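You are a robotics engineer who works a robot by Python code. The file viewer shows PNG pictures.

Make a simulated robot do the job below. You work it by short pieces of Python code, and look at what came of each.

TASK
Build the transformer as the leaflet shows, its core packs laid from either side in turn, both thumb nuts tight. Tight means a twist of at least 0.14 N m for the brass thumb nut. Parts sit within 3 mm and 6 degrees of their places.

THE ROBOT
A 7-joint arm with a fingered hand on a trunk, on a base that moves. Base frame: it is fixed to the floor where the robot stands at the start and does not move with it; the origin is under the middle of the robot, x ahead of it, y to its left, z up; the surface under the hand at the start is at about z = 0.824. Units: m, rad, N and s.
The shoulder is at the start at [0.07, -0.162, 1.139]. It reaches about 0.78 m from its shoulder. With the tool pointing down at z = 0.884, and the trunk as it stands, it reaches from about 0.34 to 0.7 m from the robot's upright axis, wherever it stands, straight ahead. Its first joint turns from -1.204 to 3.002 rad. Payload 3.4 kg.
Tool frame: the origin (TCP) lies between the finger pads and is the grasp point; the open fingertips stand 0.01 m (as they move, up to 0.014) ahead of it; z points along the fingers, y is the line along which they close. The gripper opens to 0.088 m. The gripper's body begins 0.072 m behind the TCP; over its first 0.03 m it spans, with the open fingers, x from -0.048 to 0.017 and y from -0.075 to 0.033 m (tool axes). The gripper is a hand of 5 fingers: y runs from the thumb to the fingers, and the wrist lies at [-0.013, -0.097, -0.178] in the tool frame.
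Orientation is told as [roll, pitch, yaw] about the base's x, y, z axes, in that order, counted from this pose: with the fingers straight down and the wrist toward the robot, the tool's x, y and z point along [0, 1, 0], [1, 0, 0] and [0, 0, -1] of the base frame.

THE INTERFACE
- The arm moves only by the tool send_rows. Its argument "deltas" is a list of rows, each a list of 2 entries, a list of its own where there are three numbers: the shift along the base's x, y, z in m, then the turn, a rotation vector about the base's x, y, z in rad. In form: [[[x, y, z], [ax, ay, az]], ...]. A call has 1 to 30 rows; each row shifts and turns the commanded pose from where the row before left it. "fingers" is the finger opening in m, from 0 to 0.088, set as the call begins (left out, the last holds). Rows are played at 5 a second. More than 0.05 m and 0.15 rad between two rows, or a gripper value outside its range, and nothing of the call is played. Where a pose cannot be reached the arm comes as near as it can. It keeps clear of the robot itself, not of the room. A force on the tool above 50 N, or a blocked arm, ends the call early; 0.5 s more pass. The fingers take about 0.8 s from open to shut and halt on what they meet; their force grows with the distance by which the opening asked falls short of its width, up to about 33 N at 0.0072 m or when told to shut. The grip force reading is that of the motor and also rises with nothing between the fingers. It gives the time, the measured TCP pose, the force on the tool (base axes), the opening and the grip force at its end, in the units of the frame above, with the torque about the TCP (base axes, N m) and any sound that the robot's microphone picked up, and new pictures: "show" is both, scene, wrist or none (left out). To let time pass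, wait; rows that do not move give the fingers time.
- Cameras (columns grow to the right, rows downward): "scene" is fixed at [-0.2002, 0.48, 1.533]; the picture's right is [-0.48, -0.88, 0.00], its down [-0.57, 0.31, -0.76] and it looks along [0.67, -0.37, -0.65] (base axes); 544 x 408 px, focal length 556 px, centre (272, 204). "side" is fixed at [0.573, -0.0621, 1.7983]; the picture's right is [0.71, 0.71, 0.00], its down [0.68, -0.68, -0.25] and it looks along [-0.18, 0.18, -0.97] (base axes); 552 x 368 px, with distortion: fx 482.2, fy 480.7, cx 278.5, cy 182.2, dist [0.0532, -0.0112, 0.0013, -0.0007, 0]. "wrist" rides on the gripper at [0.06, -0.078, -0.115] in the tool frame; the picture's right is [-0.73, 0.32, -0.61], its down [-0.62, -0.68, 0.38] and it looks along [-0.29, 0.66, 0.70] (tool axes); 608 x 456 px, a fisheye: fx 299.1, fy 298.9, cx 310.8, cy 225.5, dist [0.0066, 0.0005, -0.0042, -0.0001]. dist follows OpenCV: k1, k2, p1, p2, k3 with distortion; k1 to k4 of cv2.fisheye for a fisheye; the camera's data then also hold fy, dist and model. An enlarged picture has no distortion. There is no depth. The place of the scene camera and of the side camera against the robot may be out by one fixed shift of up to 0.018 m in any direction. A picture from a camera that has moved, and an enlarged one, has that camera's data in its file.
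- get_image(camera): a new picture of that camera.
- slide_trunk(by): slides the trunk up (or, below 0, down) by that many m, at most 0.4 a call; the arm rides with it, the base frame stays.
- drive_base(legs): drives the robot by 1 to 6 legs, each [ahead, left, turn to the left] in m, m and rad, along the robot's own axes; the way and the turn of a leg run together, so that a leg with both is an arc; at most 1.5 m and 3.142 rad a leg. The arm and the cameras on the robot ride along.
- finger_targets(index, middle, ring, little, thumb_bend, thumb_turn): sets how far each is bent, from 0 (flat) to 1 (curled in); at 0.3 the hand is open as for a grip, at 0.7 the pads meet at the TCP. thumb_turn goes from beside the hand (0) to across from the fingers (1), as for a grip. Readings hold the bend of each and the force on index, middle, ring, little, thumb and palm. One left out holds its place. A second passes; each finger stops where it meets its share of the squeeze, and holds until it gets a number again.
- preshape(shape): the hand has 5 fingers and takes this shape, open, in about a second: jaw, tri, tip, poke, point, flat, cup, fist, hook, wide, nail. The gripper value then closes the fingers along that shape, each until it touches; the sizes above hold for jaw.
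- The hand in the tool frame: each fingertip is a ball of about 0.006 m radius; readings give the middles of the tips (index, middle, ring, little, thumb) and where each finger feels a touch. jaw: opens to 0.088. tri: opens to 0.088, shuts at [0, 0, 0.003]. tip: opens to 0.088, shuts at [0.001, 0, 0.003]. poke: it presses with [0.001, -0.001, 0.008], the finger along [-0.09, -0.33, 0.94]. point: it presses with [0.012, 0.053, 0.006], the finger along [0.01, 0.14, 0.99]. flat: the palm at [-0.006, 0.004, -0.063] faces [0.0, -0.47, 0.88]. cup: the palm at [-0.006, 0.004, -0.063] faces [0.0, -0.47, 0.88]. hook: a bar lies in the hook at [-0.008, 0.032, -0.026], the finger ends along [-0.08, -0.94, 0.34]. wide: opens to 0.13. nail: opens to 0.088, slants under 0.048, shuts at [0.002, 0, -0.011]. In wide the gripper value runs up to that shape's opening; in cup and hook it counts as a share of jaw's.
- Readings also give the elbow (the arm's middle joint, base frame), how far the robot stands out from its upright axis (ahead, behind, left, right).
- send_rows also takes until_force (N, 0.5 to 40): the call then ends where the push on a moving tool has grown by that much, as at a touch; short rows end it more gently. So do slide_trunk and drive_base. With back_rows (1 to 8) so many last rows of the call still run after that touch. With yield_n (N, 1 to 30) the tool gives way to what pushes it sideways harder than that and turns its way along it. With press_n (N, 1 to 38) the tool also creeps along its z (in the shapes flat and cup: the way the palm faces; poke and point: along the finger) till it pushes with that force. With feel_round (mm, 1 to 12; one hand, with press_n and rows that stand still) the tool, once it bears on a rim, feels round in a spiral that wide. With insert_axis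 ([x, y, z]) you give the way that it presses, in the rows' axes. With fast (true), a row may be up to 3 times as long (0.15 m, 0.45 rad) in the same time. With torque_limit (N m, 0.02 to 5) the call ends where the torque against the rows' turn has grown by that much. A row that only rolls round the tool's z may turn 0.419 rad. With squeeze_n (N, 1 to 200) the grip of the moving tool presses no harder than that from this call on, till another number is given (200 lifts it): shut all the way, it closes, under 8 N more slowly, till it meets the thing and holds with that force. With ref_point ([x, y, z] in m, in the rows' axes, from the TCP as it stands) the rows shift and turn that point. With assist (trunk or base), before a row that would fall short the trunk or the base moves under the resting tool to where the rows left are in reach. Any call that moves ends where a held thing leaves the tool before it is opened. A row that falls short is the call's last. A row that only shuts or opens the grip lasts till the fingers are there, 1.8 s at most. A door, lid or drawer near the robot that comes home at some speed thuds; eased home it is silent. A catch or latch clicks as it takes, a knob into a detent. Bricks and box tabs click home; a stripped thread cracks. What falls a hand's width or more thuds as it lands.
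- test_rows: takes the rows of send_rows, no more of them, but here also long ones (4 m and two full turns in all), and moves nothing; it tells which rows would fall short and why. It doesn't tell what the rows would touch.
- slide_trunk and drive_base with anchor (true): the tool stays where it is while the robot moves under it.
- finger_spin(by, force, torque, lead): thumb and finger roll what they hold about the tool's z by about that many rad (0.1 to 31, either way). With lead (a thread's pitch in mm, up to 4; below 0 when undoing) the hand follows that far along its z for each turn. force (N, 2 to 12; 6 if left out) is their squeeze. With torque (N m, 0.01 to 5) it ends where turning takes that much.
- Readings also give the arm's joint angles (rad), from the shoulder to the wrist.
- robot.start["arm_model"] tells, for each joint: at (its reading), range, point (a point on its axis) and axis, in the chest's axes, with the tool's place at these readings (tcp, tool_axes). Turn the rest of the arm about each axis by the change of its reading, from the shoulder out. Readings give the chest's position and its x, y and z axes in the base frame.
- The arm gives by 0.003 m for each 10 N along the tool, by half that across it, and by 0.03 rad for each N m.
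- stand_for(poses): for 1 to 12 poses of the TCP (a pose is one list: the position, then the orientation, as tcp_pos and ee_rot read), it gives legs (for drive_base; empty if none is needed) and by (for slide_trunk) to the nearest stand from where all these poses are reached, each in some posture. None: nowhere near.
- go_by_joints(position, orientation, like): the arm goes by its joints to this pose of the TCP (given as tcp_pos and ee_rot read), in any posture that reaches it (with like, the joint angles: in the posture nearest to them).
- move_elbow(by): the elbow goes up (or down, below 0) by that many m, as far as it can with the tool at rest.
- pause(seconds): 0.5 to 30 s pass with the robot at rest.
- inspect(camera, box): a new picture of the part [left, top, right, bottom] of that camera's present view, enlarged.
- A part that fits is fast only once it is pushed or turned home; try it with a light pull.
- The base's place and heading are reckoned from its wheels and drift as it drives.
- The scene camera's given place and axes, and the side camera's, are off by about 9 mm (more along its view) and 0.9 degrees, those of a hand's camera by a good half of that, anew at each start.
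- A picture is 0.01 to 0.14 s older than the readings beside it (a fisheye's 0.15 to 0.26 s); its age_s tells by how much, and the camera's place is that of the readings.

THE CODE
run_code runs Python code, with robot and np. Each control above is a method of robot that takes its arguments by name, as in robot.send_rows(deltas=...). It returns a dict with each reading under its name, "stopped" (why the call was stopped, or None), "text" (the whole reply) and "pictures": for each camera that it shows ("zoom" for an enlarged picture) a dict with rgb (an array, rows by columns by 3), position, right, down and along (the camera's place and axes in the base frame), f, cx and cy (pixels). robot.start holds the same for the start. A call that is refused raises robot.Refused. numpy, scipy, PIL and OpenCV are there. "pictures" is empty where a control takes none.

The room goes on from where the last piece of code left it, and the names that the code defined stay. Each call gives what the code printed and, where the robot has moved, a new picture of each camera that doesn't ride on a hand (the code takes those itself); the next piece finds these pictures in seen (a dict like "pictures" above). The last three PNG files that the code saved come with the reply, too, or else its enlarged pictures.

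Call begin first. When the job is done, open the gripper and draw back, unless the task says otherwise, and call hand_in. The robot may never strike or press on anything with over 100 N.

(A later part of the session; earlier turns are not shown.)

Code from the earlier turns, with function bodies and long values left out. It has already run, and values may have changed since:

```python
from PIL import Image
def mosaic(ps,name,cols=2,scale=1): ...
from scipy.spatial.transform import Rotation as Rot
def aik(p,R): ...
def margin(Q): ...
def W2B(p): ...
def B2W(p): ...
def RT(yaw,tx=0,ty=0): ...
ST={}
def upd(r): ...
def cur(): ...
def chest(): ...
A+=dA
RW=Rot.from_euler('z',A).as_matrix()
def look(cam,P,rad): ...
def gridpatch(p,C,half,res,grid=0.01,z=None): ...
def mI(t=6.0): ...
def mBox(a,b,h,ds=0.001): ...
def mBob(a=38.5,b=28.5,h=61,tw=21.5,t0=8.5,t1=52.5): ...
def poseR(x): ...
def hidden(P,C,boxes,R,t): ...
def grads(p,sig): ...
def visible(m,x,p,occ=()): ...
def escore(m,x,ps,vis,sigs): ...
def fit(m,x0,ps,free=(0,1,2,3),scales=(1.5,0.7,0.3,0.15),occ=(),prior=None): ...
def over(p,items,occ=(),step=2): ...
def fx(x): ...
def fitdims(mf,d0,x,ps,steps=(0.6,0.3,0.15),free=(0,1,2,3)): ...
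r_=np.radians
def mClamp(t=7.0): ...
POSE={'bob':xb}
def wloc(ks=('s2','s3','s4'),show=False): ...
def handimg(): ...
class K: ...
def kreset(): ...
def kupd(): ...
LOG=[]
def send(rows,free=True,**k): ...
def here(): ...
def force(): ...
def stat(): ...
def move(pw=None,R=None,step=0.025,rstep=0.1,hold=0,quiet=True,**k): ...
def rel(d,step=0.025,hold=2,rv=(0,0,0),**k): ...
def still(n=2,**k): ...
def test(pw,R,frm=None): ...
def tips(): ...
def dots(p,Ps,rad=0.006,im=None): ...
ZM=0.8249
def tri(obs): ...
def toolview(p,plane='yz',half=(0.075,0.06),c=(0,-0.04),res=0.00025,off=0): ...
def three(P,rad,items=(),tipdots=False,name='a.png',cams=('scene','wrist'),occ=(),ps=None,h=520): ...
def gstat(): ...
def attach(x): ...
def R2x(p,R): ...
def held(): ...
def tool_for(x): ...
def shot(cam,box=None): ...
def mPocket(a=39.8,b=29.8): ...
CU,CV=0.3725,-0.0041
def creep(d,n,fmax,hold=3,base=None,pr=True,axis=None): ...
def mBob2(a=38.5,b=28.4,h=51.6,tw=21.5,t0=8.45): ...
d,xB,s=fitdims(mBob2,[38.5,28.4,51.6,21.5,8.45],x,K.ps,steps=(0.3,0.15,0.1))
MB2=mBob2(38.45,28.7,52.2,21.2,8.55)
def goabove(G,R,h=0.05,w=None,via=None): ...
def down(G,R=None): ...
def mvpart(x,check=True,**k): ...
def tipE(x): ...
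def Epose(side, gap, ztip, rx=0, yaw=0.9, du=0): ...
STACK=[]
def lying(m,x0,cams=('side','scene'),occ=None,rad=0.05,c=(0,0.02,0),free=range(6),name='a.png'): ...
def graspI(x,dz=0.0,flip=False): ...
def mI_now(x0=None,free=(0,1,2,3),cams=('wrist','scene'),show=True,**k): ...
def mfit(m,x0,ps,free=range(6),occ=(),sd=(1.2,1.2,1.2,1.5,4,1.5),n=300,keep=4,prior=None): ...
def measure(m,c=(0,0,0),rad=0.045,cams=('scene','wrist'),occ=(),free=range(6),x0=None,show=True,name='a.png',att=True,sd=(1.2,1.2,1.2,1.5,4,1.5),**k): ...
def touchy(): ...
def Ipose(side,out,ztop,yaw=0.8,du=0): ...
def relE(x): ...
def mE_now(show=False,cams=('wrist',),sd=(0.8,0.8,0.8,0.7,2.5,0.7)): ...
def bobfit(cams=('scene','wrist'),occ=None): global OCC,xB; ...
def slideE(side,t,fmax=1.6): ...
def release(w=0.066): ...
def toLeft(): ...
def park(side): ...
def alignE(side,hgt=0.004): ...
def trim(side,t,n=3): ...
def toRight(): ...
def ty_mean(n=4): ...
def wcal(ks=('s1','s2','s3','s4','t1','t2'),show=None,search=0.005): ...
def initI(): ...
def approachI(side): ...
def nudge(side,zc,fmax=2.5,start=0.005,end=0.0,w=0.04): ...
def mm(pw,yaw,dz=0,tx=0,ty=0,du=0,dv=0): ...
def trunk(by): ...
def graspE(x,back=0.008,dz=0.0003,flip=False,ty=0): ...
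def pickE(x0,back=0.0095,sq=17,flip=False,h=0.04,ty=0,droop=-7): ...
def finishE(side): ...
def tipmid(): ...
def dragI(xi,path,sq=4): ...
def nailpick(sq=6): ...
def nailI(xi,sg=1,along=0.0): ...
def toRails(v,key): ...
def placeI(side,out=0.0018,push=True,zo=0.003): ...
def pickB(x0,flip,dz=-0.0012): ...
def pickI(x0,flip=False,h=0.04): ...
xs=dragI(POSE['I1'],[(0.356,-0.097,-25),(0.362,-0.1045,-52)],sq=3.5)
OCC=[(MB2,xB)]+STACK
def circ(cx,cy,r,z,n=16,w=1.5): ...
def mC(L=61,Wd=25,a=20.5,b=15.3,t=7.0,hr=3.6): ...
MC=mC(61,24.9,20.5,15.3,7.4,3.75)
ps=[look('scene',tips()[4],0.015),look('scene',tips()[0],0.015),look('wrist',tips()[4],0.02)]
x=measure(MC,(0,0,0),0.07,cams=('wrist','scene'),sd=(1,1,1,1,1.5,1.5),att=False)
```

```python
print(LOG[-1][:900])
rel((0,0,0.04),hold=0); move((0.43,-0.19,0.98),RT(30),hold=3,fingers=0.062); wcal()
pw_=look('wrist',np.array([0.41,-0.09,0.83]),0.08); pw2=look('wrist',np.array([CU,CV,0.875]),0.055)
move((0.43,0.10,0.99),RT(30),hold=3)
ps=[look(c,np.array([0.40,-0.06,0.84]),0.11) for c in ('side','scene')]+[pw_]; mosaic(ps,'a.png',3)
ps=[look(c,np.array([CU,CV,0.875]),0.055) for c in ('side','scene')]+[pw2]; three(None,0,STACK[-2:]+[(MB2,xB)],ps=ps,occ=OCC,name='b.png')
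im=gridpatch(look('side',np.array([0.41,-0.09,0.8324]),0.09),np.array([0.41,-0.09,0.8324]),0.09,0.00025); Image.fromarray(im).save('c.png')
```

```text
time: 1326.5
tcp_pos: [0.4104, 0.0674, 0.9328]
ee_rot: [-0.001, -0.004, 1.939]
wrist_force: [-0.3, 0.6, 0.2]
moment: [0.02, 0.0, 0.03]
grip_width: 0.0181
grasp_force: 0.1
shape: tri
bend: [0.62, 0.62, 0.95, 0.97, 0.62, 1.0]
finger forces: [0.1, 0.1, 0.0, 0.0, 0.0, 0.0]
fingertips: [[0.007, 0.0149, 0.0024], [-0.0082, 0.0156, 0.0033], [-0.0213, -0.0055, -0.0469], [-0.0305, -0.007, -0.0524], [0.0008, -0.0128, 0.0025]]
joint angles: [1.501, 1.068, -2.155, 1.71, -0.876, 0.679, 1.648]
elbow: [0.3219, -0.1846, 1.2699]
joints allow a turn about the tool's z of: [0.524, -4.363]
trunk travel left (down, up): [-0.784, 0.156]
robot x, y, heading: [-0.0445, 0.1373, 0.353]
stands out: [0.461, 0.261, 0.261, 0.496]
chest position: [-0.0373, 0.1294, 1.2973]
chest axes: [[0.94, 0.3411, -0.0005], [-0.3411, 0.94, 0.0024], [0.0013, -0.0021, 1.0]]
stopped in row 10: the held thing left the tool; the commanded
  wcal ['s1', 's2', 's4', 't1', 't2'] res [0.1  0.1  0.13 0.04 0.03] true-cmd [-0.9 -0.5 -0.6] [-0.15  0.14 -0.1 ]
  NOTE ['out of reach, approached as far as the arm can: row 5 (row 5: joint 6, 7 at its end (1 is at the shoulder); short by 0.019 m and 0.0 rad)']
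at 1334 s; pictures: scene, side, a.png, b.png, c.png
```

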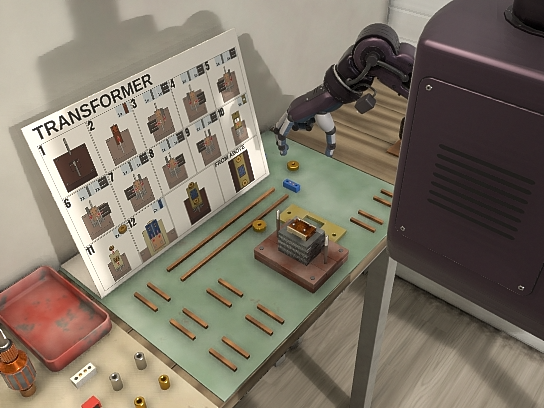

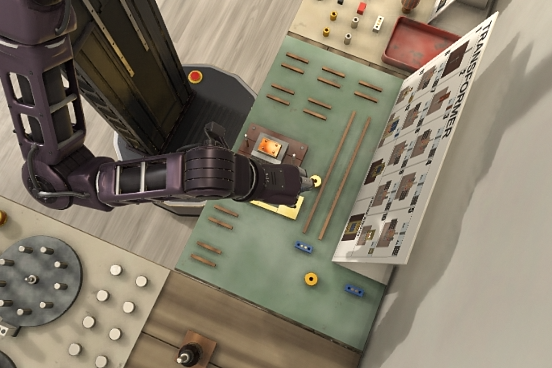

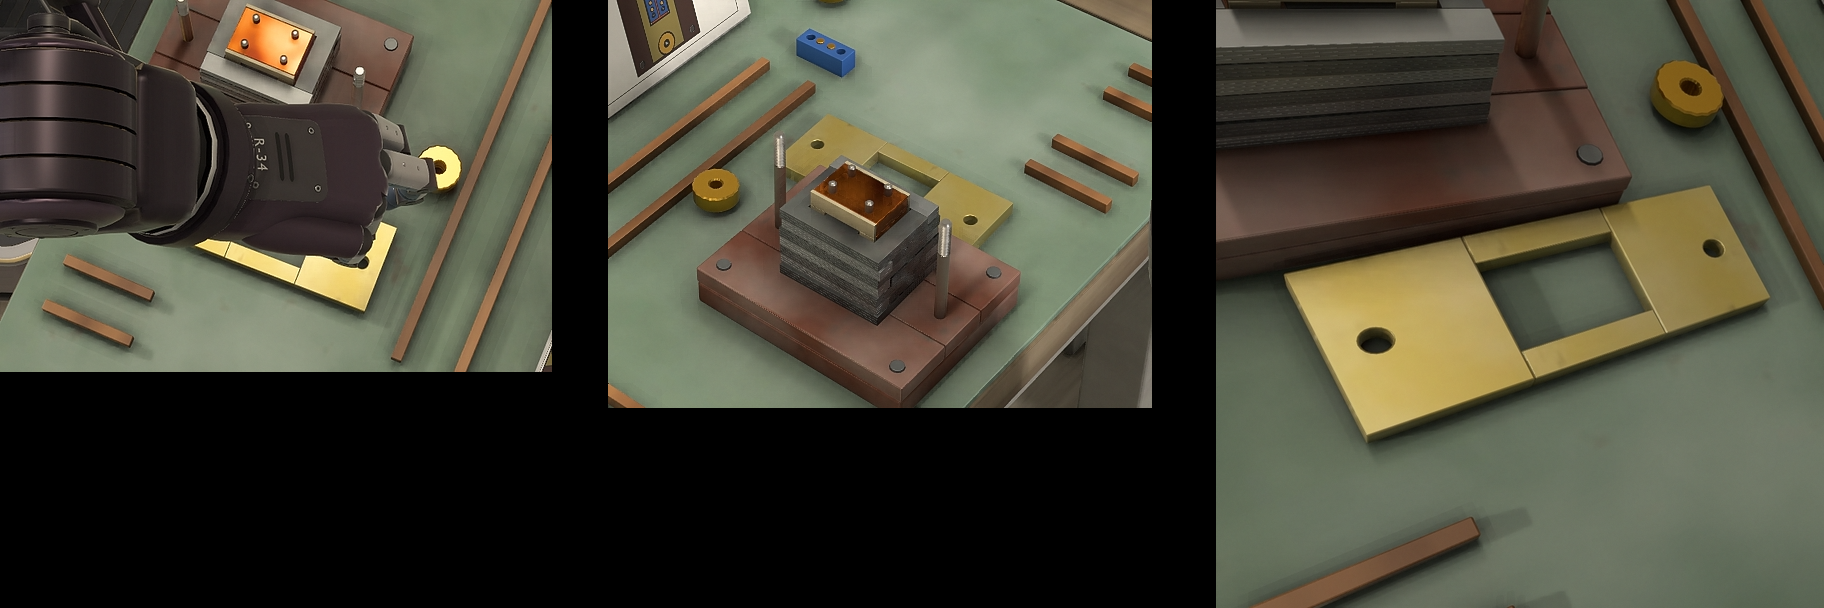

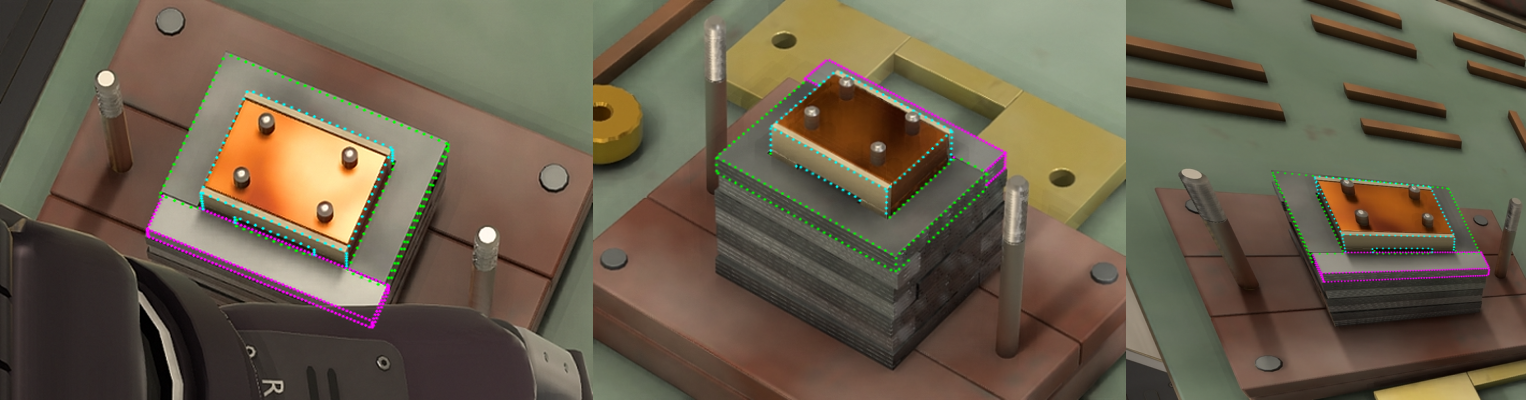

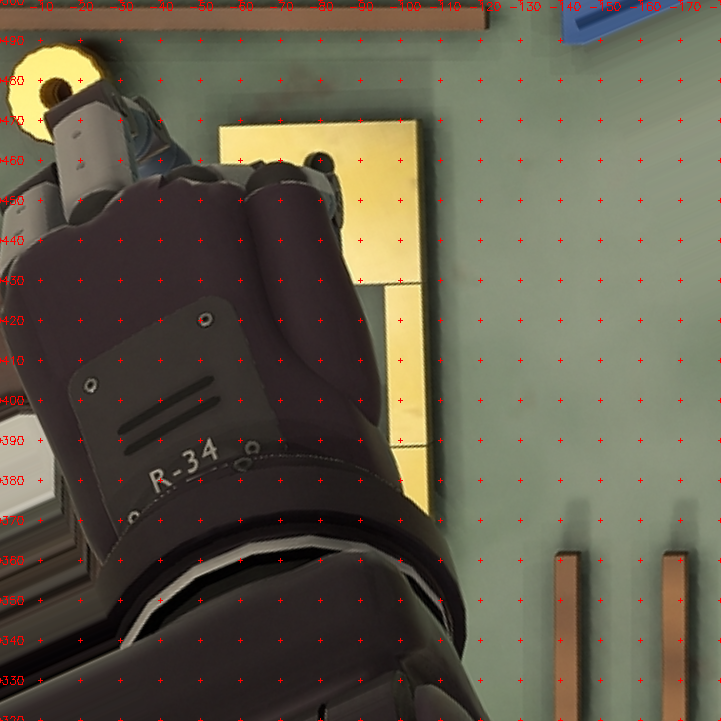

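```python
stat(); print(ST['ee_rot'],A); print([ (j['range']) for j in robot.start['arm_model']['joints']] if 'joints' in robot.start['arm_model'] else robot.start['arm_model'])
for l in LOG[-8:]:
    print([s for s in l.split('\n') if s.startswith(('time','joint angles','grip_width','tcp_pos','sound','stopped'))])
```

```text
cmd [428.6 -88.  981.5] read [428.6 -88.  981.5] F [ 0.3  0.3 -1.4] w 59.3 gf 0.1 q [ 0.09  0.67 -0.04  2.12 -2.28  1.42  3.01] trunk 1.297
[-0.001, 0.004, 0.897] 0.36999857184343066
{'at': [2.39267, 0.03159, -1.65422, 2.15478, -1.46503, 1.41005, -1.03428], 'range': [[-1.15192, 2.96706], [-0.40143, 2.56563], [-2.56563, 2.56563], [0.03491, 2.51327], [-2.86234, 2.86234], [-1.41372, 1.41372], [-3.00197, 3.00197]], 'point': [[0.0695, -0.0945, 0.0001], [0.0695, -0.161, 0.0001], [0.1326, -0.1639, 0.068], [0.282, -0.1423, 0.2254], [0.2739, -0.0565, 0.2062], [0.2196, 0.0941, 0.1294], [0.2527, 0.094, 0.0855]], 'axis': [[0.0, -1.0, 0.0005], [0.7327, -0.0004, -0.6805], [0.6802, -0.0312, 0.7324], [-0.7284, 0.0837, 0.68], [-0.3062, 0.8481, -0.4324], [-0.6864, -0.5114, -0.517], [0.6021, -0.0009, -0.7984]], 'slides': [False, False, False, False, False, False, False], 'tcp': [0.3165, 0.1065, -0.0484], 'tool_axes': [[0.0004, 1.0, -0.0009], [1.0, -0.0004, 0.0003], [0.0003, -0.0009, -1.0]]}
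['time: 1314.4', 'tcp_pos: [0.4637, 0.0127, 0.8399]', 'grip_width: 0.0442', 'joint angles: [0.937, 1.133, -1.787, 1.784, 0.154, -0.63, 1.522]']
['time: 1315.7', 'tcp_pos: [0.4651, 0.0135, 0.8652]', 'grip_width: 0.0442', 'joint angles: [0.991, 1.178, -1.791, 1.857, 0.227, -0.661, 1.459]']
['time: 1321.9', 'tcp_pos: [0.4655, 0.0133, 0.8632]', 'grip_width: 0.0431', 'joint angles: [1.393, 0.897, -2.328, 1.206, -0.344, 0.808, 1.056]']
['time: 1324.3', 'tcp_pos: [0.4651, 0.0117, 0.9324]', 'grip_width: 0.0431', 'joint angles: [1.497, 1.065, -2.15, 1.41, -0.67, 0.894, 1.36]']
['time: 1326.5', 'tcp_pos: [0.4104, 0.0674, 0.9328]', 'grip_width: 0.0181', 'joint angles: [1.501, 1.068, -2.155, 1.71, -0.876, 0.679, 1.648]', 'stopped in row 10: the held thing left the tool; the commanded pose is now the measured one']
['time: 1328.0', 'tcp_pos: [0.4105, 0.0688, 0.9744]', 'grip_width: 0.0', 'joint angles: [1.62, 1.119, -2.162, 1.791, -0.92, 0.747, 1.749]']
['time: 1332.7', 'tcp_pos: [0.469, -0.0218, 0.9811]', 'grip_width: 0.0593', 'joint angles: [-0.009, 1.178, -0.154, 1.908, -1.869, 0.927, 2.925]']
['time: 1334.1', 'tcp_pos: [0.4314, 0.0729, 0.9815]', 'grip_width: 0.0593', 'joint angles: [0.086, 0.67, -0.035, 2.124, -2.281, 1.417, 3.011]']
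at 1334 s; pictures: none, as the robot has not moved
```

```python
AM=robot.start['arm_model']
def fkq(q):
    R=np.eye(3); t=np.zeros(3)
    for i in range(7):
        a=np.array(AM['axis'][i]); a=a/np.linalg.norm(a); p=np.array(AM['point'][i]); Ri=Rot.from_rotvec(a*(q[i]-AM['at'][i])).as_matrix()
        t=t+R@(p-Ri@p); R=R@Ri
    c,C=chest(); return B2W(c+C@(R@np.array(AM['tcp'])+t)),RW.T@C@R@np.array(AM['tool_axes']).T
q0=np.array(ST['joint angles']); q1=np.array([1.32,1.34,-1.9,2.13,0.64,-0.62,0.89])
for s in np.linspace(0,1,11):
    p,R=fkq(q0+(q1-q0)*s); print((p*1e3).round(),R[:,2].round(2))
trunk(0.14); stat()
```

```text
[429. -88. 983.] [-0. -0. -1.]
[ 436.   -9. 1016.] [ 0.12  0.16 -0.98]
[ 424.   52. 1052.] [ 0.16  0.36 -0.92]
[ 409.   91. 1086.] [ 0.15  0.54 -0.83]
[ 403.  112. 1114.] [ 0.15  0.67 -0.73]
[ 414.  114. 1131.] [ 0.19  0.73 -0.65]
[ 438.  100. 1128.] [ 0.27  0.72 -0.65]
[ 465.   66. 1104.] [ 0.35  0.61 -0.71]
[ 480.   14. 1062.] [ 0.36  0.43 -0.83]
[ 467.  -53. 1012.] [ 0.25  0.2  -0.95]
[ 419. -119.  965.] [ 0. -0. -1.]
trunk 1.4369
cmd [ 427.8  -88.1 1122.1] read [ 427.8  -88.1 1122.1] F [ 0.6 -0.1  0.6] w 59.3 gf 0.1 q [ 0.08  0.67 -0.03  2.12 -2.28  1.42  3.01] trunk 1.437
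at 1336 s; pictures: scene, side
```

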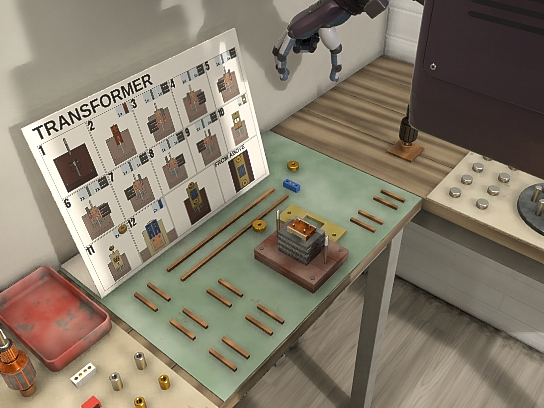

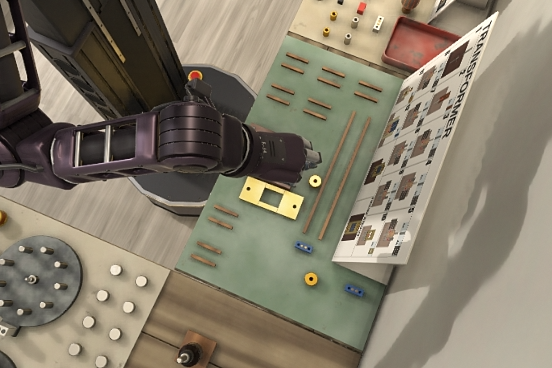

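```python
r=upd(robot.go_by_joints(position=list(W2B([0.42,-0.12,1.105])),orientation=[0,0,r_(20)+A],like=list(q1))); print(r['stopped']); kreset(); stat()
trunk(-0.12); move((0.43,-0.17,0.98),RT(20),hold=3,quiet=False); wcal()
x0=np.array([0.409,-0.081,0.8324,r_(1.8),0,0]); pw_=look('wrist',x0[:3],0.075)
move((0.43,0.10,0.99),RT(30),hold=3,quiet=False)
ps=[look(c,x0[:3],0.07) for c in ('side','scene')]+[pw_]
MPL=mBox(128,104,23); xPL=np.array([CU,CV,0.848,0,0,0])
x,s=mfit(MC,x0,ps,free=range(6),occ=OCC+[(MPL,xPL)],sd=(1.5,1.5,0.5,1,0.5,0.5)); print(fx(x),s); POSE['C']=x
three(None,0,[(MC,x)],ps=ps,occ=OCC+[(MPL,xPL)])
```

```text
None
cmd [ 419.7 -120.8 1105.9] read [ 419.7 -120.8 1105.9] F [ 0.3 -0.1  0.1] w 59.3 gf 0.0 q [ 1.25  1.35 -1.81  2.14  0.68 -0.64  0.84] trunk 1.435
trunk 1.3157
cmd [ 430.4 -169.3  980.6] read [ 430.8 -168.7  981.2] F [-0.2  0.   0. ] w 59.3 gf 0.1 q [ 1.32  1.4  -1.88  1.99  0.88 -0.49  0.59] trunk 1.316
  wcal ['s1', 's2', 's4', 't1'] res [0.01 0.17 0.04 0.19] true-cmd [-0.3 -0.6 -0.2] [-0.11 -0.14  0.14]
cmd [429.7  99.5 990.3] read [429.   98.5 990.8] F [0.2 0.1 0.1] w 59.3 gf 0.1 q [ 1.2   0.71 -1.73  2.17  0.51 -1.09  1.17] trunk 1.317
u 408.4 v -81.2 z 832.3 yaw 1.8 rx -0.0 ry -0.1 2.4073220860912907
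at 1347 s; pictures: scene, side, a.png
```

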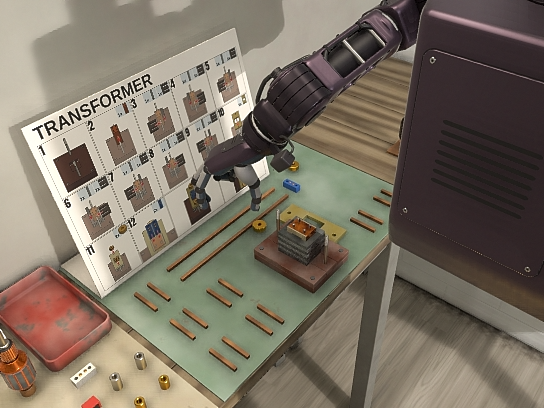

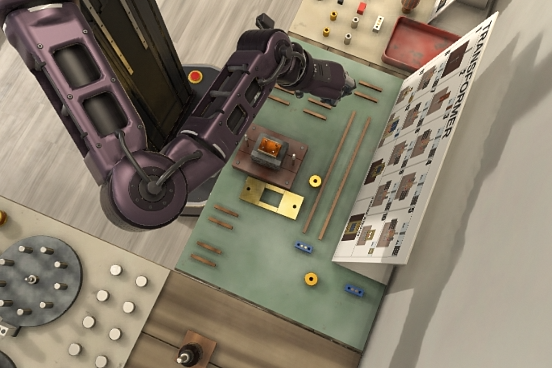

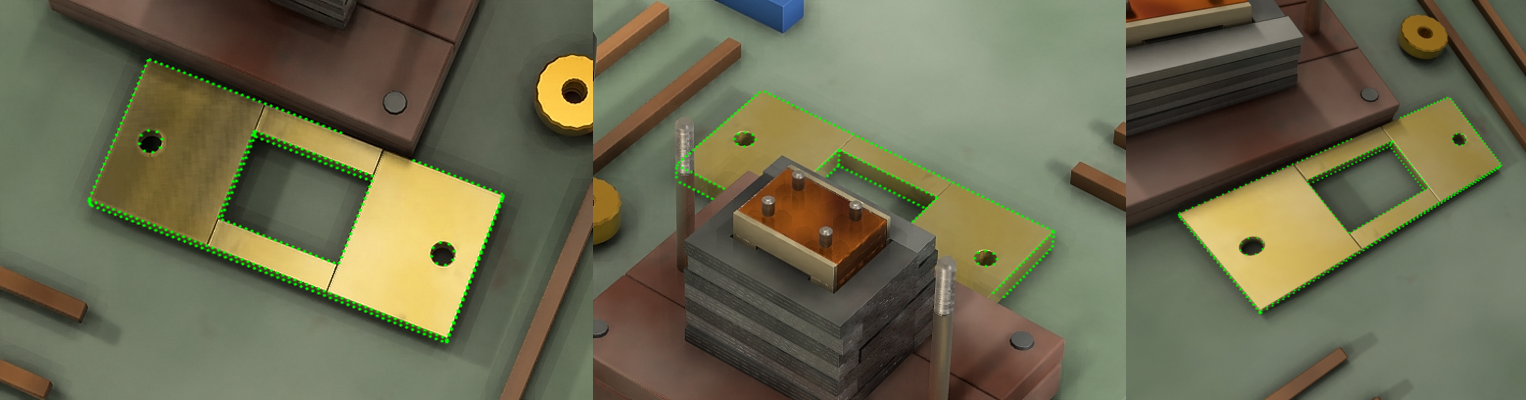

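```python
im=gridpatch(look('side',np.array([0.345,-0.155,0.8312]),0.05),np.array([0.345,-0.155,0.8312]),0.05,0.0002); Image.fromarray(im).save('b.png')
move((0.43,-0.09,0.98),RT(0)); upd(robot.preshape(shape='tip')); still(5,fingers=0.008)
xc=POSE['C']; G=np.array([xc[0],xc[1]-0.003,ZM+0.0115]); goabove(G,RT(1),0.05); down(G); gstat()
three(G,0.04,[(MC,xc)],tipdots=True)
```

```text
cmd [408.4 -84.  836.4] read [408.2 -82.8 836.1] F [0.2 0.1 0.1] w 8.6 gf 0.0 q [ 0.78  1.   -1.73  1.86 -0.   -0.84  1.63] trunk 1.316
w 8.6 gf 0.0 ff [0.1, 0.0, 0.0, 0.1, 0.0, 0.1] tips [[1.4, 9.9, 3.1], [0.2, -11.4, 2.4]] touch None F [0.2  0.08 0.09]
at 1357 s; pictures: scene, side, b.png, a.png
```

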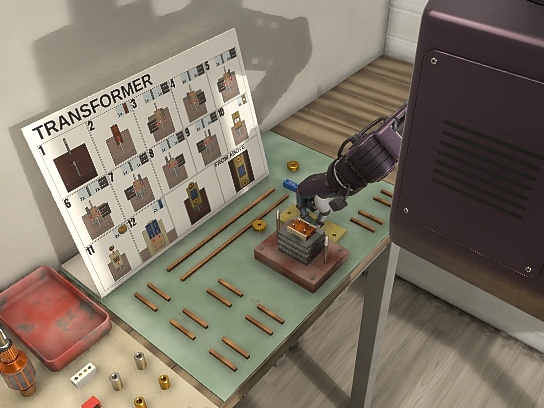

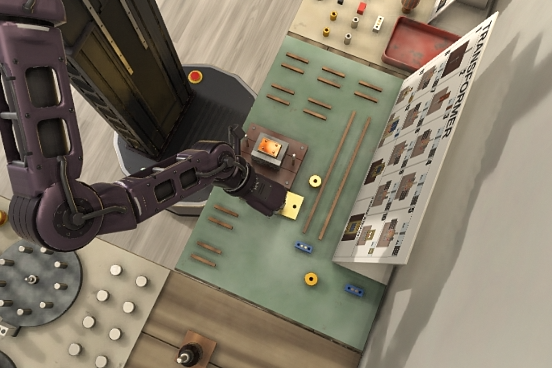

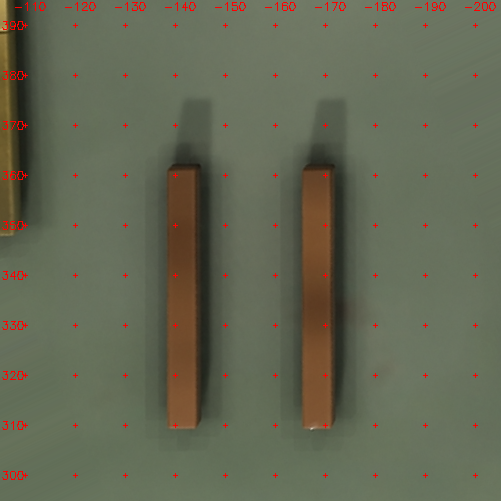

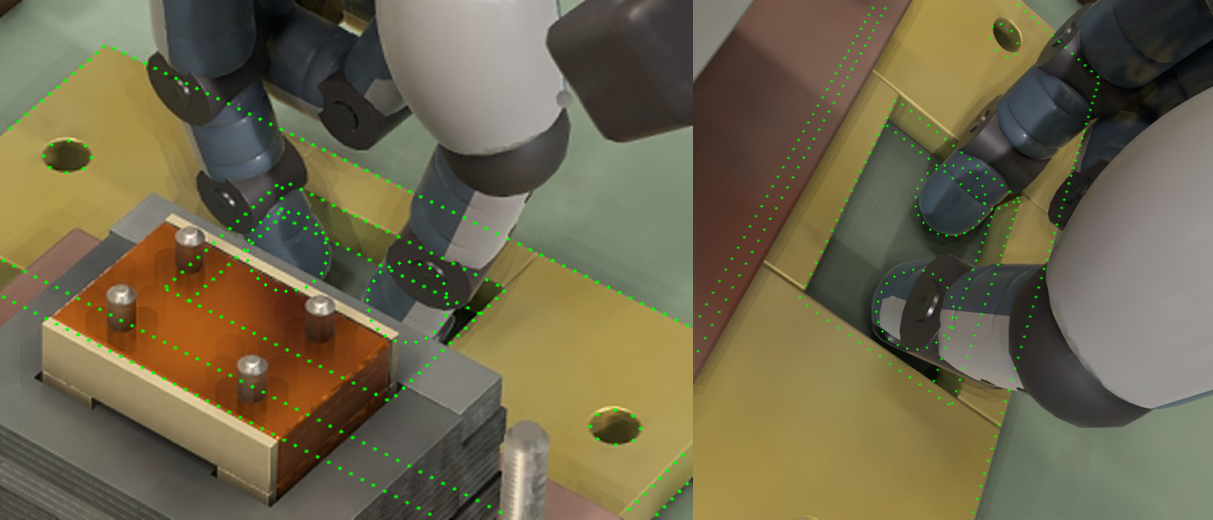

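```python
creep((0,0,-0.0006),6,0.8); rel((0,0,0.0006),hold=2,free=False)
creep((0,-0.003,0),6,7,hold=1); gstat()
x0=POSE['C'].copy(); x0[1]=tips()[[0,4]].mean(0)[1]+0.0095; x0[3]=0
x=measure(MC,(0,0,0),0.07,x0=x0,cams=('scene','wrist'),occ=OCC+[(MPL,xPL)],free=(0,1,3),att=False,sd=(1.5,2,1,2,1,1))
```

```text
[408.4 -84.  835.8] dF [ 0.   0.  -0.2] ff [0.0, 0.0]
    [408.4 -84.  835.2] dF [-0.1 -0.1 -0.1] ff [0.1, 0.0]
    [408.4 -84.  834.6] dF [-0.4  0.  -0.5] ff [0.1, 0.0]
    [408.4 -84.  834. ] dF [-0.1 -0.2  2.4] ff [0.6, 2.0]
    [408.4 -87.  834.6] dF [ 0.5  0.  -2.4] ff [1.0, 0.0]
    [408.4 -90.  834.6] dF [ 0.4 -1.  -2.5] ff [0.9, 0.1]
    [408.4 -93.  834.6] dF [ 1.6  0.3 -1.6] ff [1.6, 0.7]
    [408.4 -96.  834.6] dF [ 0.3 -0.4 -0.8] ff [1.1, 0.8]
    [408.4 -99.  834.6] dF [ 0.7  0.1 -2.5] ff [0.4, 1.1]
    [ 408.4 -102.   834.6] dF [ 0.5  0.  -2.1] ff [0.8, 0.9]
w 8.3 gf 0.0 ff [0.8, 0.0, 0.1, 0.0, 0.9, 0.0] tips [[1.3, 9.9, 3.1], [0.2, -10.0, 2.7]] touch [[-0.0001, 0.0105, 0.0071], None, None, None, [-0.0026, -0.0108, 0.0063]] F [-0.08  0.89  0.7 ]
  expected u 408.4 v -91.7 z 832.3 yaw 0.0 rx -0.0 ry -0.1 
  measured u 408.3 v -92.2 z 832.3 yaw 4.8 rx -0.0 ry -0.1 score 1.58
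at 1366 s; pictures: scene, side, a.png
```

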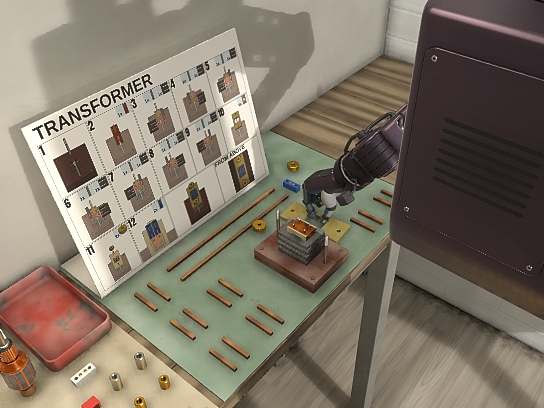

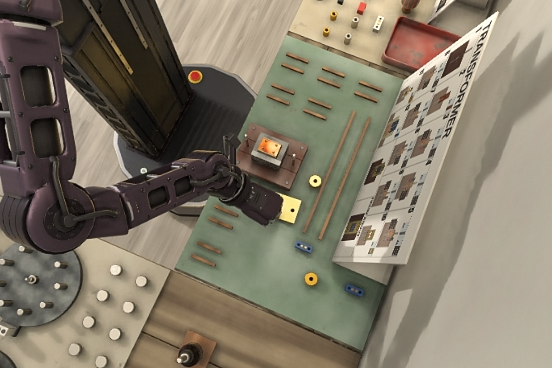

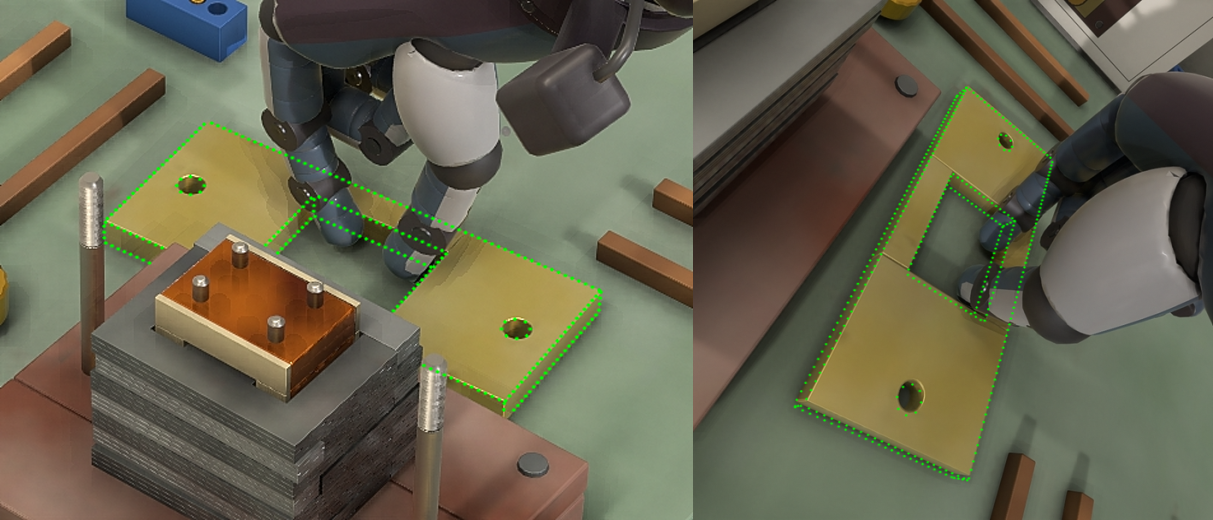

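```python
POSE['C']=x; rel((0,0,0.0004),hold=0,free=False); move((0.4084,x[1]+0.0003,here()[2]),RT(-3),step=0.003,hold=1,free=False)
creep((0.003,0,0),7,7,hold=1,pr=False); gstat()
x0=POSE['C'].copy(); x0[0]+=0.016
x=measure(MC,(0,0,0),0.07,x0=x0,cams=('scene','wrist'),occ=OCC+[(MPL,xPL)],free=(0,1,3),att=False,sd=(2,2,1,3,1,1))
```

```text
w 8.3 gf 0.0 ff [1.5, 0.0, 0.0, 0.0, 0.0, 0.0] tips [[1.0, 10.3, 2.6], [0.3, -10.3, 2.1]] touch [[0.0014, 0.0171, 0.0032], None, None, None, None] F [-1.42 -0.63  1.1 ]
  expected u 424.3 v -92.2 z 832.3 yaw 4.8 rx -0.0 ry -0.1 
  measured u 426.9 v -92.2 z 832.3 yaw 4.1 rx -0.0 ry -0.1 score 1.49
at 1373 s; pictures: scene, side, a.png
```

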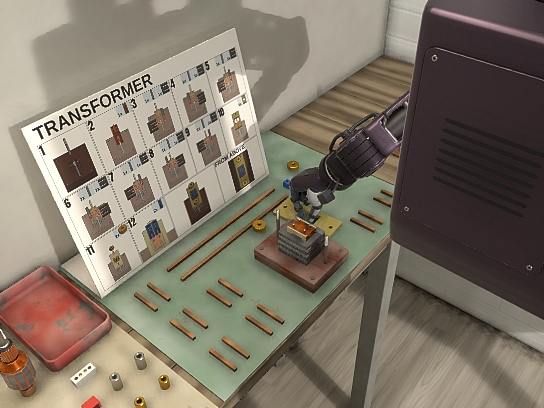

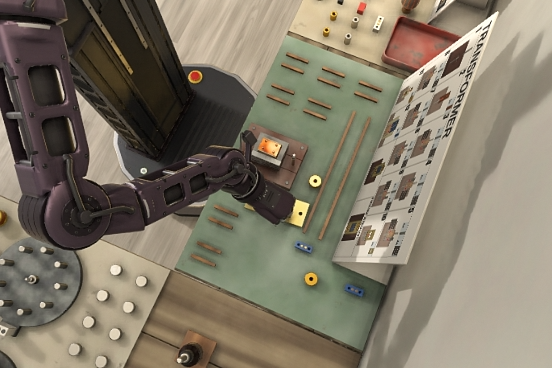

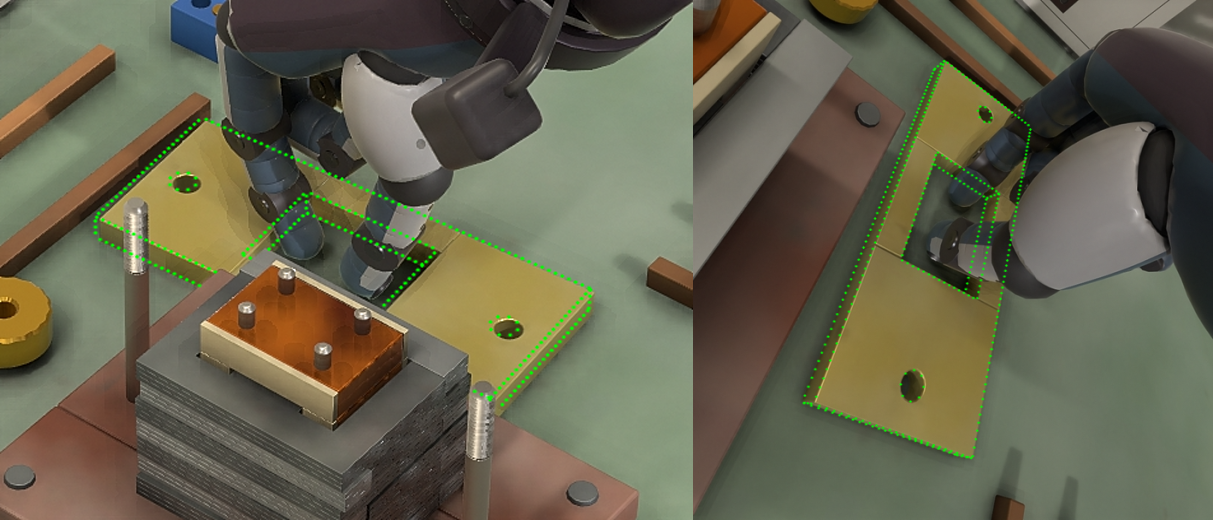

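```python
POSE['C']=x; move((x[0],x[1]-0.004,here()[2]),step=0.003,hold=0,free=False)
creep((0,-0.003,0),9,7,hold=1,pr=False); gstat(); rel((0,0.003,0),hold=0,free=False); rel((0,0,0.03),step=0.008,hold=3)
x0=POSE['C'].copy(); x0[1]=-0.114; x0[3]=0.01
x=measure(MC,(0,0,0),0.07,x0=x0,cams=('scene','wrist'),occ=OCC+[(MPL,xPL)],free=(0,1,3),att=False,sd=(2,2,1,3,1,1)); POSE['C']=x
def fam(pw,yaw,dz=0):
    c,C=chest(); c=c+[0,0,dz]; Q,E=aik(C.T@(W2B(pw)-c),C.T@RT(yaw)); m=margin(Q); o=[]
    for sg in(-1,1):
        k=(Q[:,1]<1.75)&(Q[:,5]*sg>0)&(Q[:,0]>0.5); i=np.where(k)[0]
        o.append((round(float(m[i].max()),2),Q[i[m[i].argmax()]].round(2).tolist()) if len(i) else None)
    return o
for pw in [(0.427,-0.114,0.835),(0.336,-0.155,0.838),(0.38,-0.1,0.93),(CU,CV,0.93),(CU,CV,0.9)]: print(pw,fam(pw,90))
```

```text
w 8.1 gf 0.1 ff [0.4, 0.0, 0.0, 0.0, 0.4, 0.0] tips [[0.5, 10.0, 3.0], [-0.3, -11.2, 3.0]] touch [[-0.0042, 0.0097, 0.0034], None, None, None, [-0.0051, -0.011, 0.004]] F [0.3  1.06 0.  ]
  expected u 426.9 v -114.0 z 832.3 yaw 0.6 rx -0.0 ry -0.1 
  measured u 426.7 v -114.2 z 832.3 yaw 1.3 rx -0.0 ry -0.1 score 1.66
(0.427, -0.114, 0.835) [(0.57, [0.96, 0.89, -1.71, 1.17, 2.29, -0.82, -1.82]), (0.65, [1.06, 0.87, -1.92, 1.17, -0.68, 0.76, 1.23])]
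(0.336, -0.155, 0.838) [(0.66, [0.72, 1.16, -1.54, 1.47, 2.17, -0.75, -1.84]), (0.73, [0.93, 1.15, -1.84, 1.47, -0.8, 0.68, 1.2])]
(0.38, -0.1, 0.93) [(0.65, [1.14, 1.18, -1.76, 1.73, 2.04, -0.77, -1.44]), (0.65, [1.14, 1.18, -1.76, 1.73, -1.1, 0.77, 1.71])]
(0.3725, -0.0041, 0.93) [(0.61, [1.24, 1.0, -1.92, 1.9, 1.76, -0.58, -0.98]), (0.61, [1.24, 1.0, -1.92, 1.9, -1.38, 0.58, 2.16])]
(0.3725, -0.0041, 0.9) [(0.69, [1.06, 0.98, -1.77, 1.82, 1.72, -0.6, -1.03]), (0.69, [1.06, 0.98, -1.77, 1.82, -1.42, 0.6, 2.11])]
at 1383 s; pictures: scene, side, a.png
```

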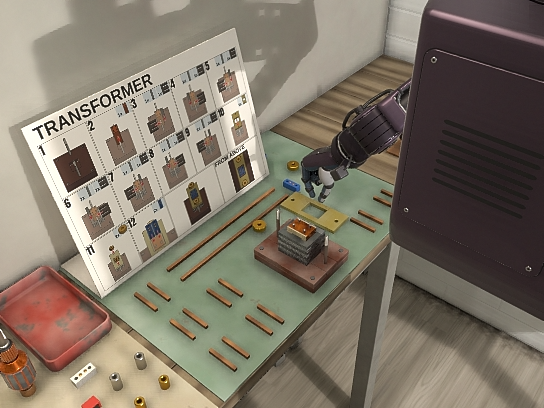

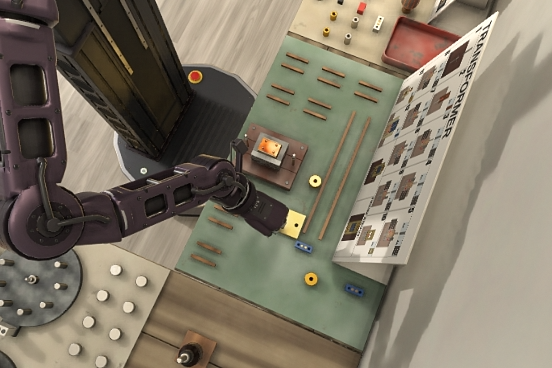

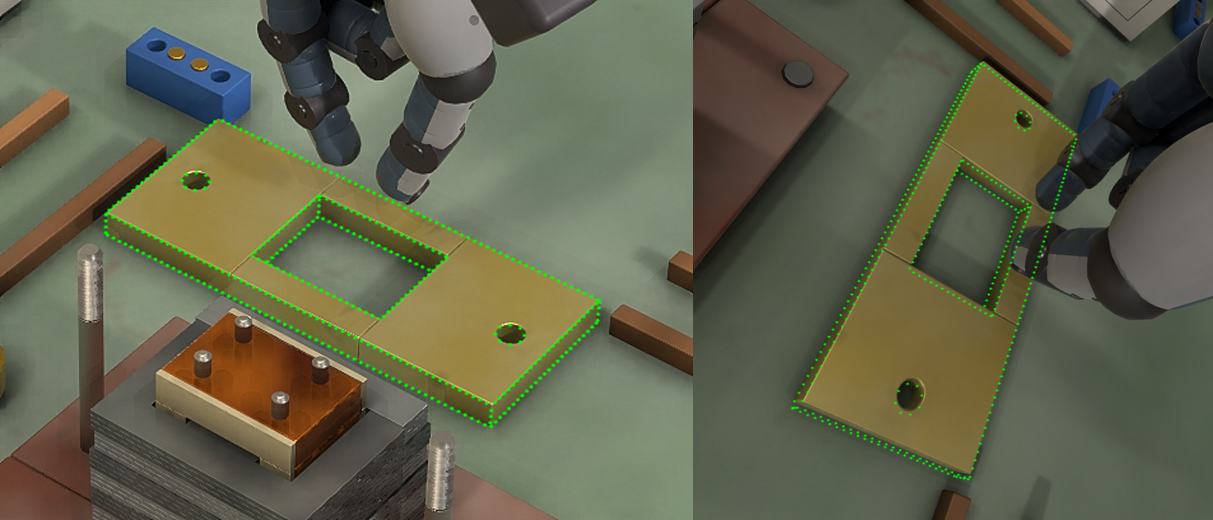

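```python
rel((0,-0.01,0.10),hold=0); move((0.42,0.07,0.97),RT(20)); move((0.40,0.07,0.97),RT(90),hold=1,quiet=False)
upd(robot.preshape(shape='tri')); still(4,fingers=0.060)
xc=POSE['C']; R=RT(np.degrees(xc[3])+90)@Rot.from_rotvec([r_(-0.8),0,0]).as_matrix(); G=np.array([xc[0],xc[1],ZM+0.0125])
goabove(G,R,0.125); stat(); goabove(G,R,0.045); stat(); down(G); creep((0,0,-0.0006),9,2.2); gstat()
three(G,0.06,[(MC,xc)],tipdots=True)
```

```text
cmd [400.   69.9 969.9] read [400.3  69.4 968.9] F [-0.4 -0.3  0.1] w 7.9 gf 0.1 q [ 1.54  0.74 -2.16  1.92  1.8  -0.44 -0.72] trunk 1.316
cmd [ 426.9 -114.3  962.4] read [ 428.5 -115.1  962.4] F [-0.1 -0.1  0.7] w 59.3 gf 0.2 q [ 1.36  1.09 -1.91  1.56  2.25 -0.88 -1.57] trunk 1.316
cmd [ 426.7 -114.3  882.2] read [ 426.6 -115.   880.9] F [-0.4  0.3 -0.3] w 59.3 gf 0.0 q [ 1.14  0.96 -1.87  1.33  2.34 -0.81 -1.78] trunk 1.319
cmd [ 426.7 -114.1  837.4] read [ 427.  -113.8  837.7] F [ 0.2  0.1 -0.1] w 59.3 gf 0.1 q [ 1.    0.87 -1.8   1.15  2.38 -0.82 -1.9 ] trunk 1.319
    [ 426.7 -114.1  836.8] dF [-0.5  0.   0.1] ff [0.0, 0.0]
    [ 426.7 -114.1  836.2] dF [-0.3 -0.2  0.1] ff [0.0, 0.1]
    [ 426.7 -114.1  835.6] dF [-0.1 -0.2  0. ] ff [0.0, 0.1]
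    [ 426.7 -114.1  835. ] dF [0.  0.1 0.5] ff [0.0, 0.0]
    [ 426.7 -114.1  834.4] dF [ 0.  -0.4  0.2] ff [0.0, 0.1]
    [ 426.7 -114.1  833.8] dF [ 0.1 -0.3  0.7] ff [0.0, 0.8]
    [ 426.7 -114.1  833.2] dF [-0.1  0.3  3.2] ff [0.0, 3.2]
w 58.9 gf 0.1 ff [0.0, 0.7, 0.0, 0.0, 3.2, 0.1] tips [[6.7, 36.8, 2.6], [-0.8, -38.0, 2.4]] touch [None, [-0.0101, 0.0366, 0.0105], None, None, [0.0041, -0.041, 0.009]] F [0.03 0.46 3.07]
at 1406 s; pictures: scene, side, a.png
```

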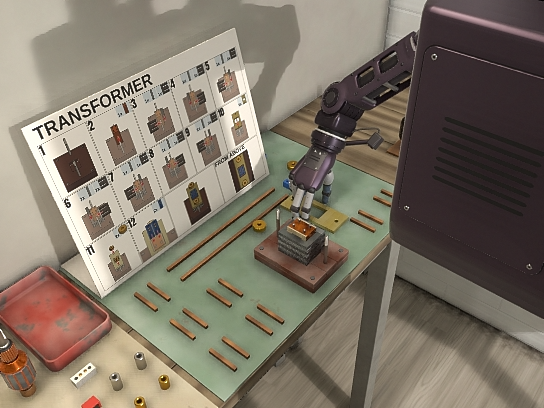

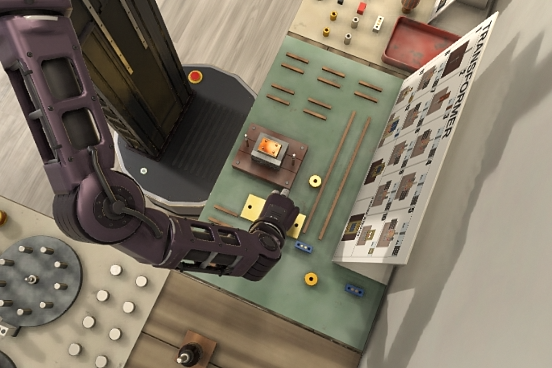

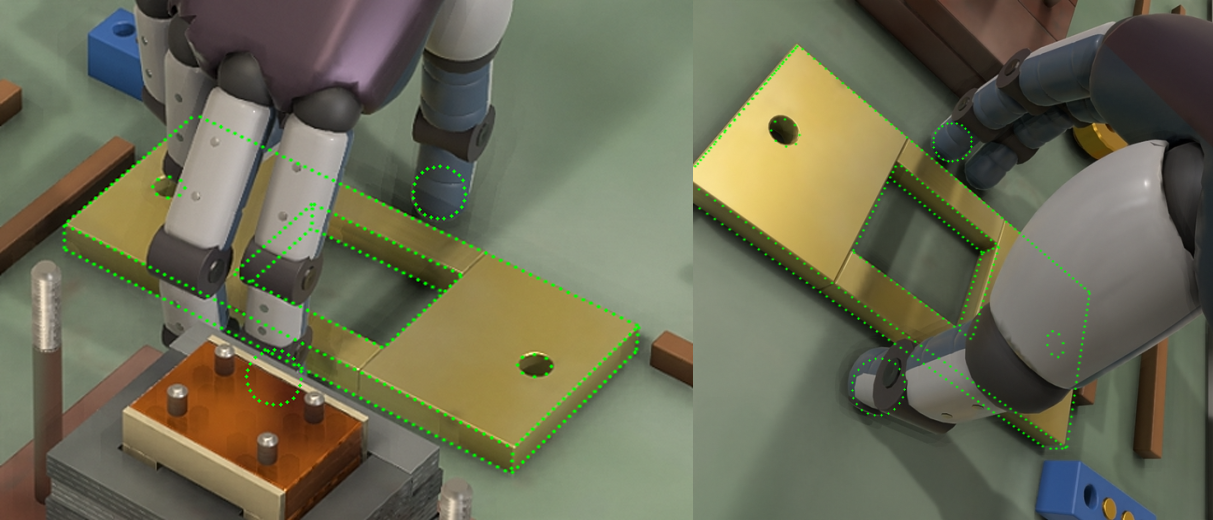

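```python
still(3,fingers=0.055); still(6,fingers=0.0,squeeze_n=12)
if ST['stopped']: still(4,fingers=0.0,squeeze_n=12)
gstat(); attach(POSE['C'])
rel((0,0,0.0125),step=0.0025,hold=3); gstat()
assert ST['grip_width']>0.042 and force()[2]<-2
xs=held(); xs[:2]=[0.3358,-0.1550]; xs[3]=0; mvpart(xs,step=0.009,hold=2); gstat()
assert ST['grip_width']>0.042 and force()[2]<-2
creep((0,0,-0.001),9,2.6,hold=2); gstat(); release(0.062)
x0=np.array([0.3358,-0.155,0.8387,0,0,0]); x=measure(MC,(0,0,0),0.07,x0=x0,cams=('scene','wrist'),free=(0,1,2,3),att=False,sd=(1,1,0.5,1,1,1))
```

```text
NOTE ['stopped in row 3: the held thing left the tool; the commanded pose is now the measured one']
  STOPPED: stopped in row 3: the held thing left the tool; the commanded pose is now the measured one
w 55.5 gf 0.1 ff [0.0, 0.4, 0.0, 0.0, 0.8, 0.0] tips [[6.5, 33.4, 3.9], [0.1, -33.7, 3.2]] touch [None, [-0.0105, 0.0334, 0.0097], None, None, [0.0028, -0.0391, 0.0093]] F [-0.08 -0.05  1.15]
w 55.2 gf 0.1 ff [0.0, 0.1, 0.0, 0.1, 0.0, 0.0] tips [[6.5, 33.4, 3.9], [0.1, -33.7, 3.2]] touch None F [ 0.07 -0.32  0.25]
Traceback (most recent call last):
  File "code131", line 5, in <module>
    assert ST['grip_width']>0.042 and force()[2]<-2
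           ^^^^^^^^^^^^^^^^^^^^^^^^^^^^^^^^^^^^^^^^
AssertionError
at 1416 s; pictures: scene, side
```

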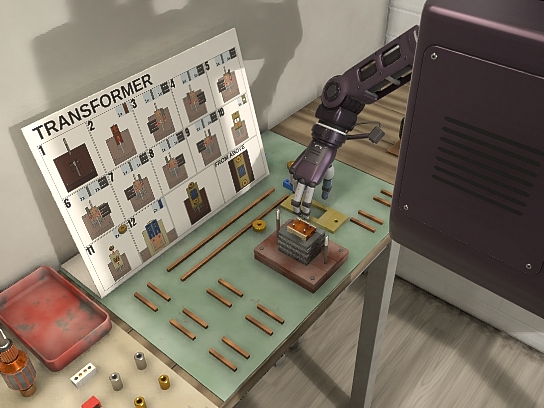

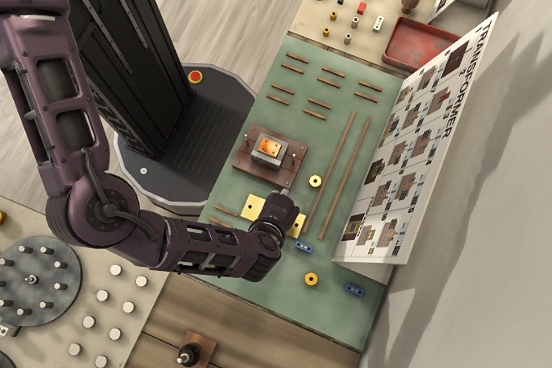

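```python
for l in LOG[-5:]:
    print([s for s in l.split('\n') if s.startswith(('time','grip_width','grasp','finger forces','bend','tcp_pos','wrist_f','sound','stopped'))], l.split('\n')[-1])
stat(); x=measure(MC,(0,0,0),0.07,x0=POSE['C'],cams=('scene','wrist'),free=(0,1,3),att=False,occ=OCC,sd=(1,1,0.5,1,1,1))
```

```text
['time: 1405.5', 'tcp_pos: [0.4392, 0.0485, 0.8345]', 'wrist_force: [0.4, 0.7, 0.7]', 'grip_width: 0.0593', 'grasp_force: 0.1', 'bend: [0.43, 0.43, 0.95, 0.96, 0.43, 0.99]', 'finger forces: [0.0, 0.0, 0.1, 0.0, 0.8, 0.0]'] chest axes: [[0.94, 0.3411, -0.0006], [-0.3411, 0.94, 0.0019], [0.0012, -0.0016, 1.0]]
['time: 1406.4', 'tcp_pos: [0.4393, 0.0485, 0.8342]', 'wrist_force: [0.2, -0.7, 3.2]', 'grip_width: 0.0589', 'grasp_force: 0.1', 'bend: [0.43, 0.43, 0.95, 0.96, 0.44, 0.99]', 'finger forces: [0.0, 0.7, 0.0, 0.0, 3.2, 0.1]'] chest axes: [[0.94, 0.3411, -0.0003], [-0.3411, 0.94, 0.0017], [0.0008, -0.0015, 1.0]]
['time: 1407.5', 'tcp_pos: [0.4403, 0.0469, 0.832]', 'wrist_force: [-0.7, -0.4, 1.1]', 'grip_width: 0.0584', 'grasp_force: 0.1', 'bend: [0.44, 0.44, 0.95, 0.96, 0.43, 0.99]', 'finger forces: [0.1, 0.4, 0.1, 0.0, 0.7, 0.0]', 'stopped in row 3: the held thing left the tool; the commanded pose is now the measured one'] stopped in row 3: the held thing left the tool; the commanded pose is now the measured one
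['time: 1413.7', 'tcp_pos: [0.4404, 0.0472, 0.8321]', 'wrist_force: [-0.6, -0.3, 0.8]', 'grip_width: 0.0555', 'grasp_force: 0.1', 'bend: [0.45, 0.45, 0.95, 0.96, 0.45, 0.99]', 'finger forces: [0.0, 0.4, 0.0, 0.0, 0.8, 0.0]'] chest axes: [[0.94, 0.3411, -0.0005], [-0.3411, 0.94, 0.002], [0.0012, -0.0017, 1.0]]
['time: 1415.4', 'tcp_pos: [0.4401, 0.045, 0.8441]', 'wrist_force: [1.2, -0.4, -0.1]', 'grip_width: 0.0552', 'grasp_force: 0.1', 'bend: [0.45, 0.45, 0.95, 0.96, 0.45, 0.99]', 'finger forces: [0.0, 0.1, 0.0, 0.1, 0.0, 0.0]'] chest axes: [[0.94, 0.3411, -0.0007], [-0.3411, 0.94, 0.002], [0.0013, -0.0017, 1.0]]
cmd [ 427.  -116.3  844.3] read [ 426.6 -117.2  844.1] F [ 0.1 -0.3  0.2] w 55.2 gf 0.1 q [ 1.02  0.89 -1.8   1.18  2.36 -0.82 -1.87] trunk 1.319
  expected u 426.7 v -114.2 z 832.3 yaw 1.3 rx -0.0 ry -0.1 
  measured u 426.2 v -114.0 z 832.3 yaw 1.3 rx -0.0 ry -0.1 score 1.64
at 1419 s; pictures: a.png
```

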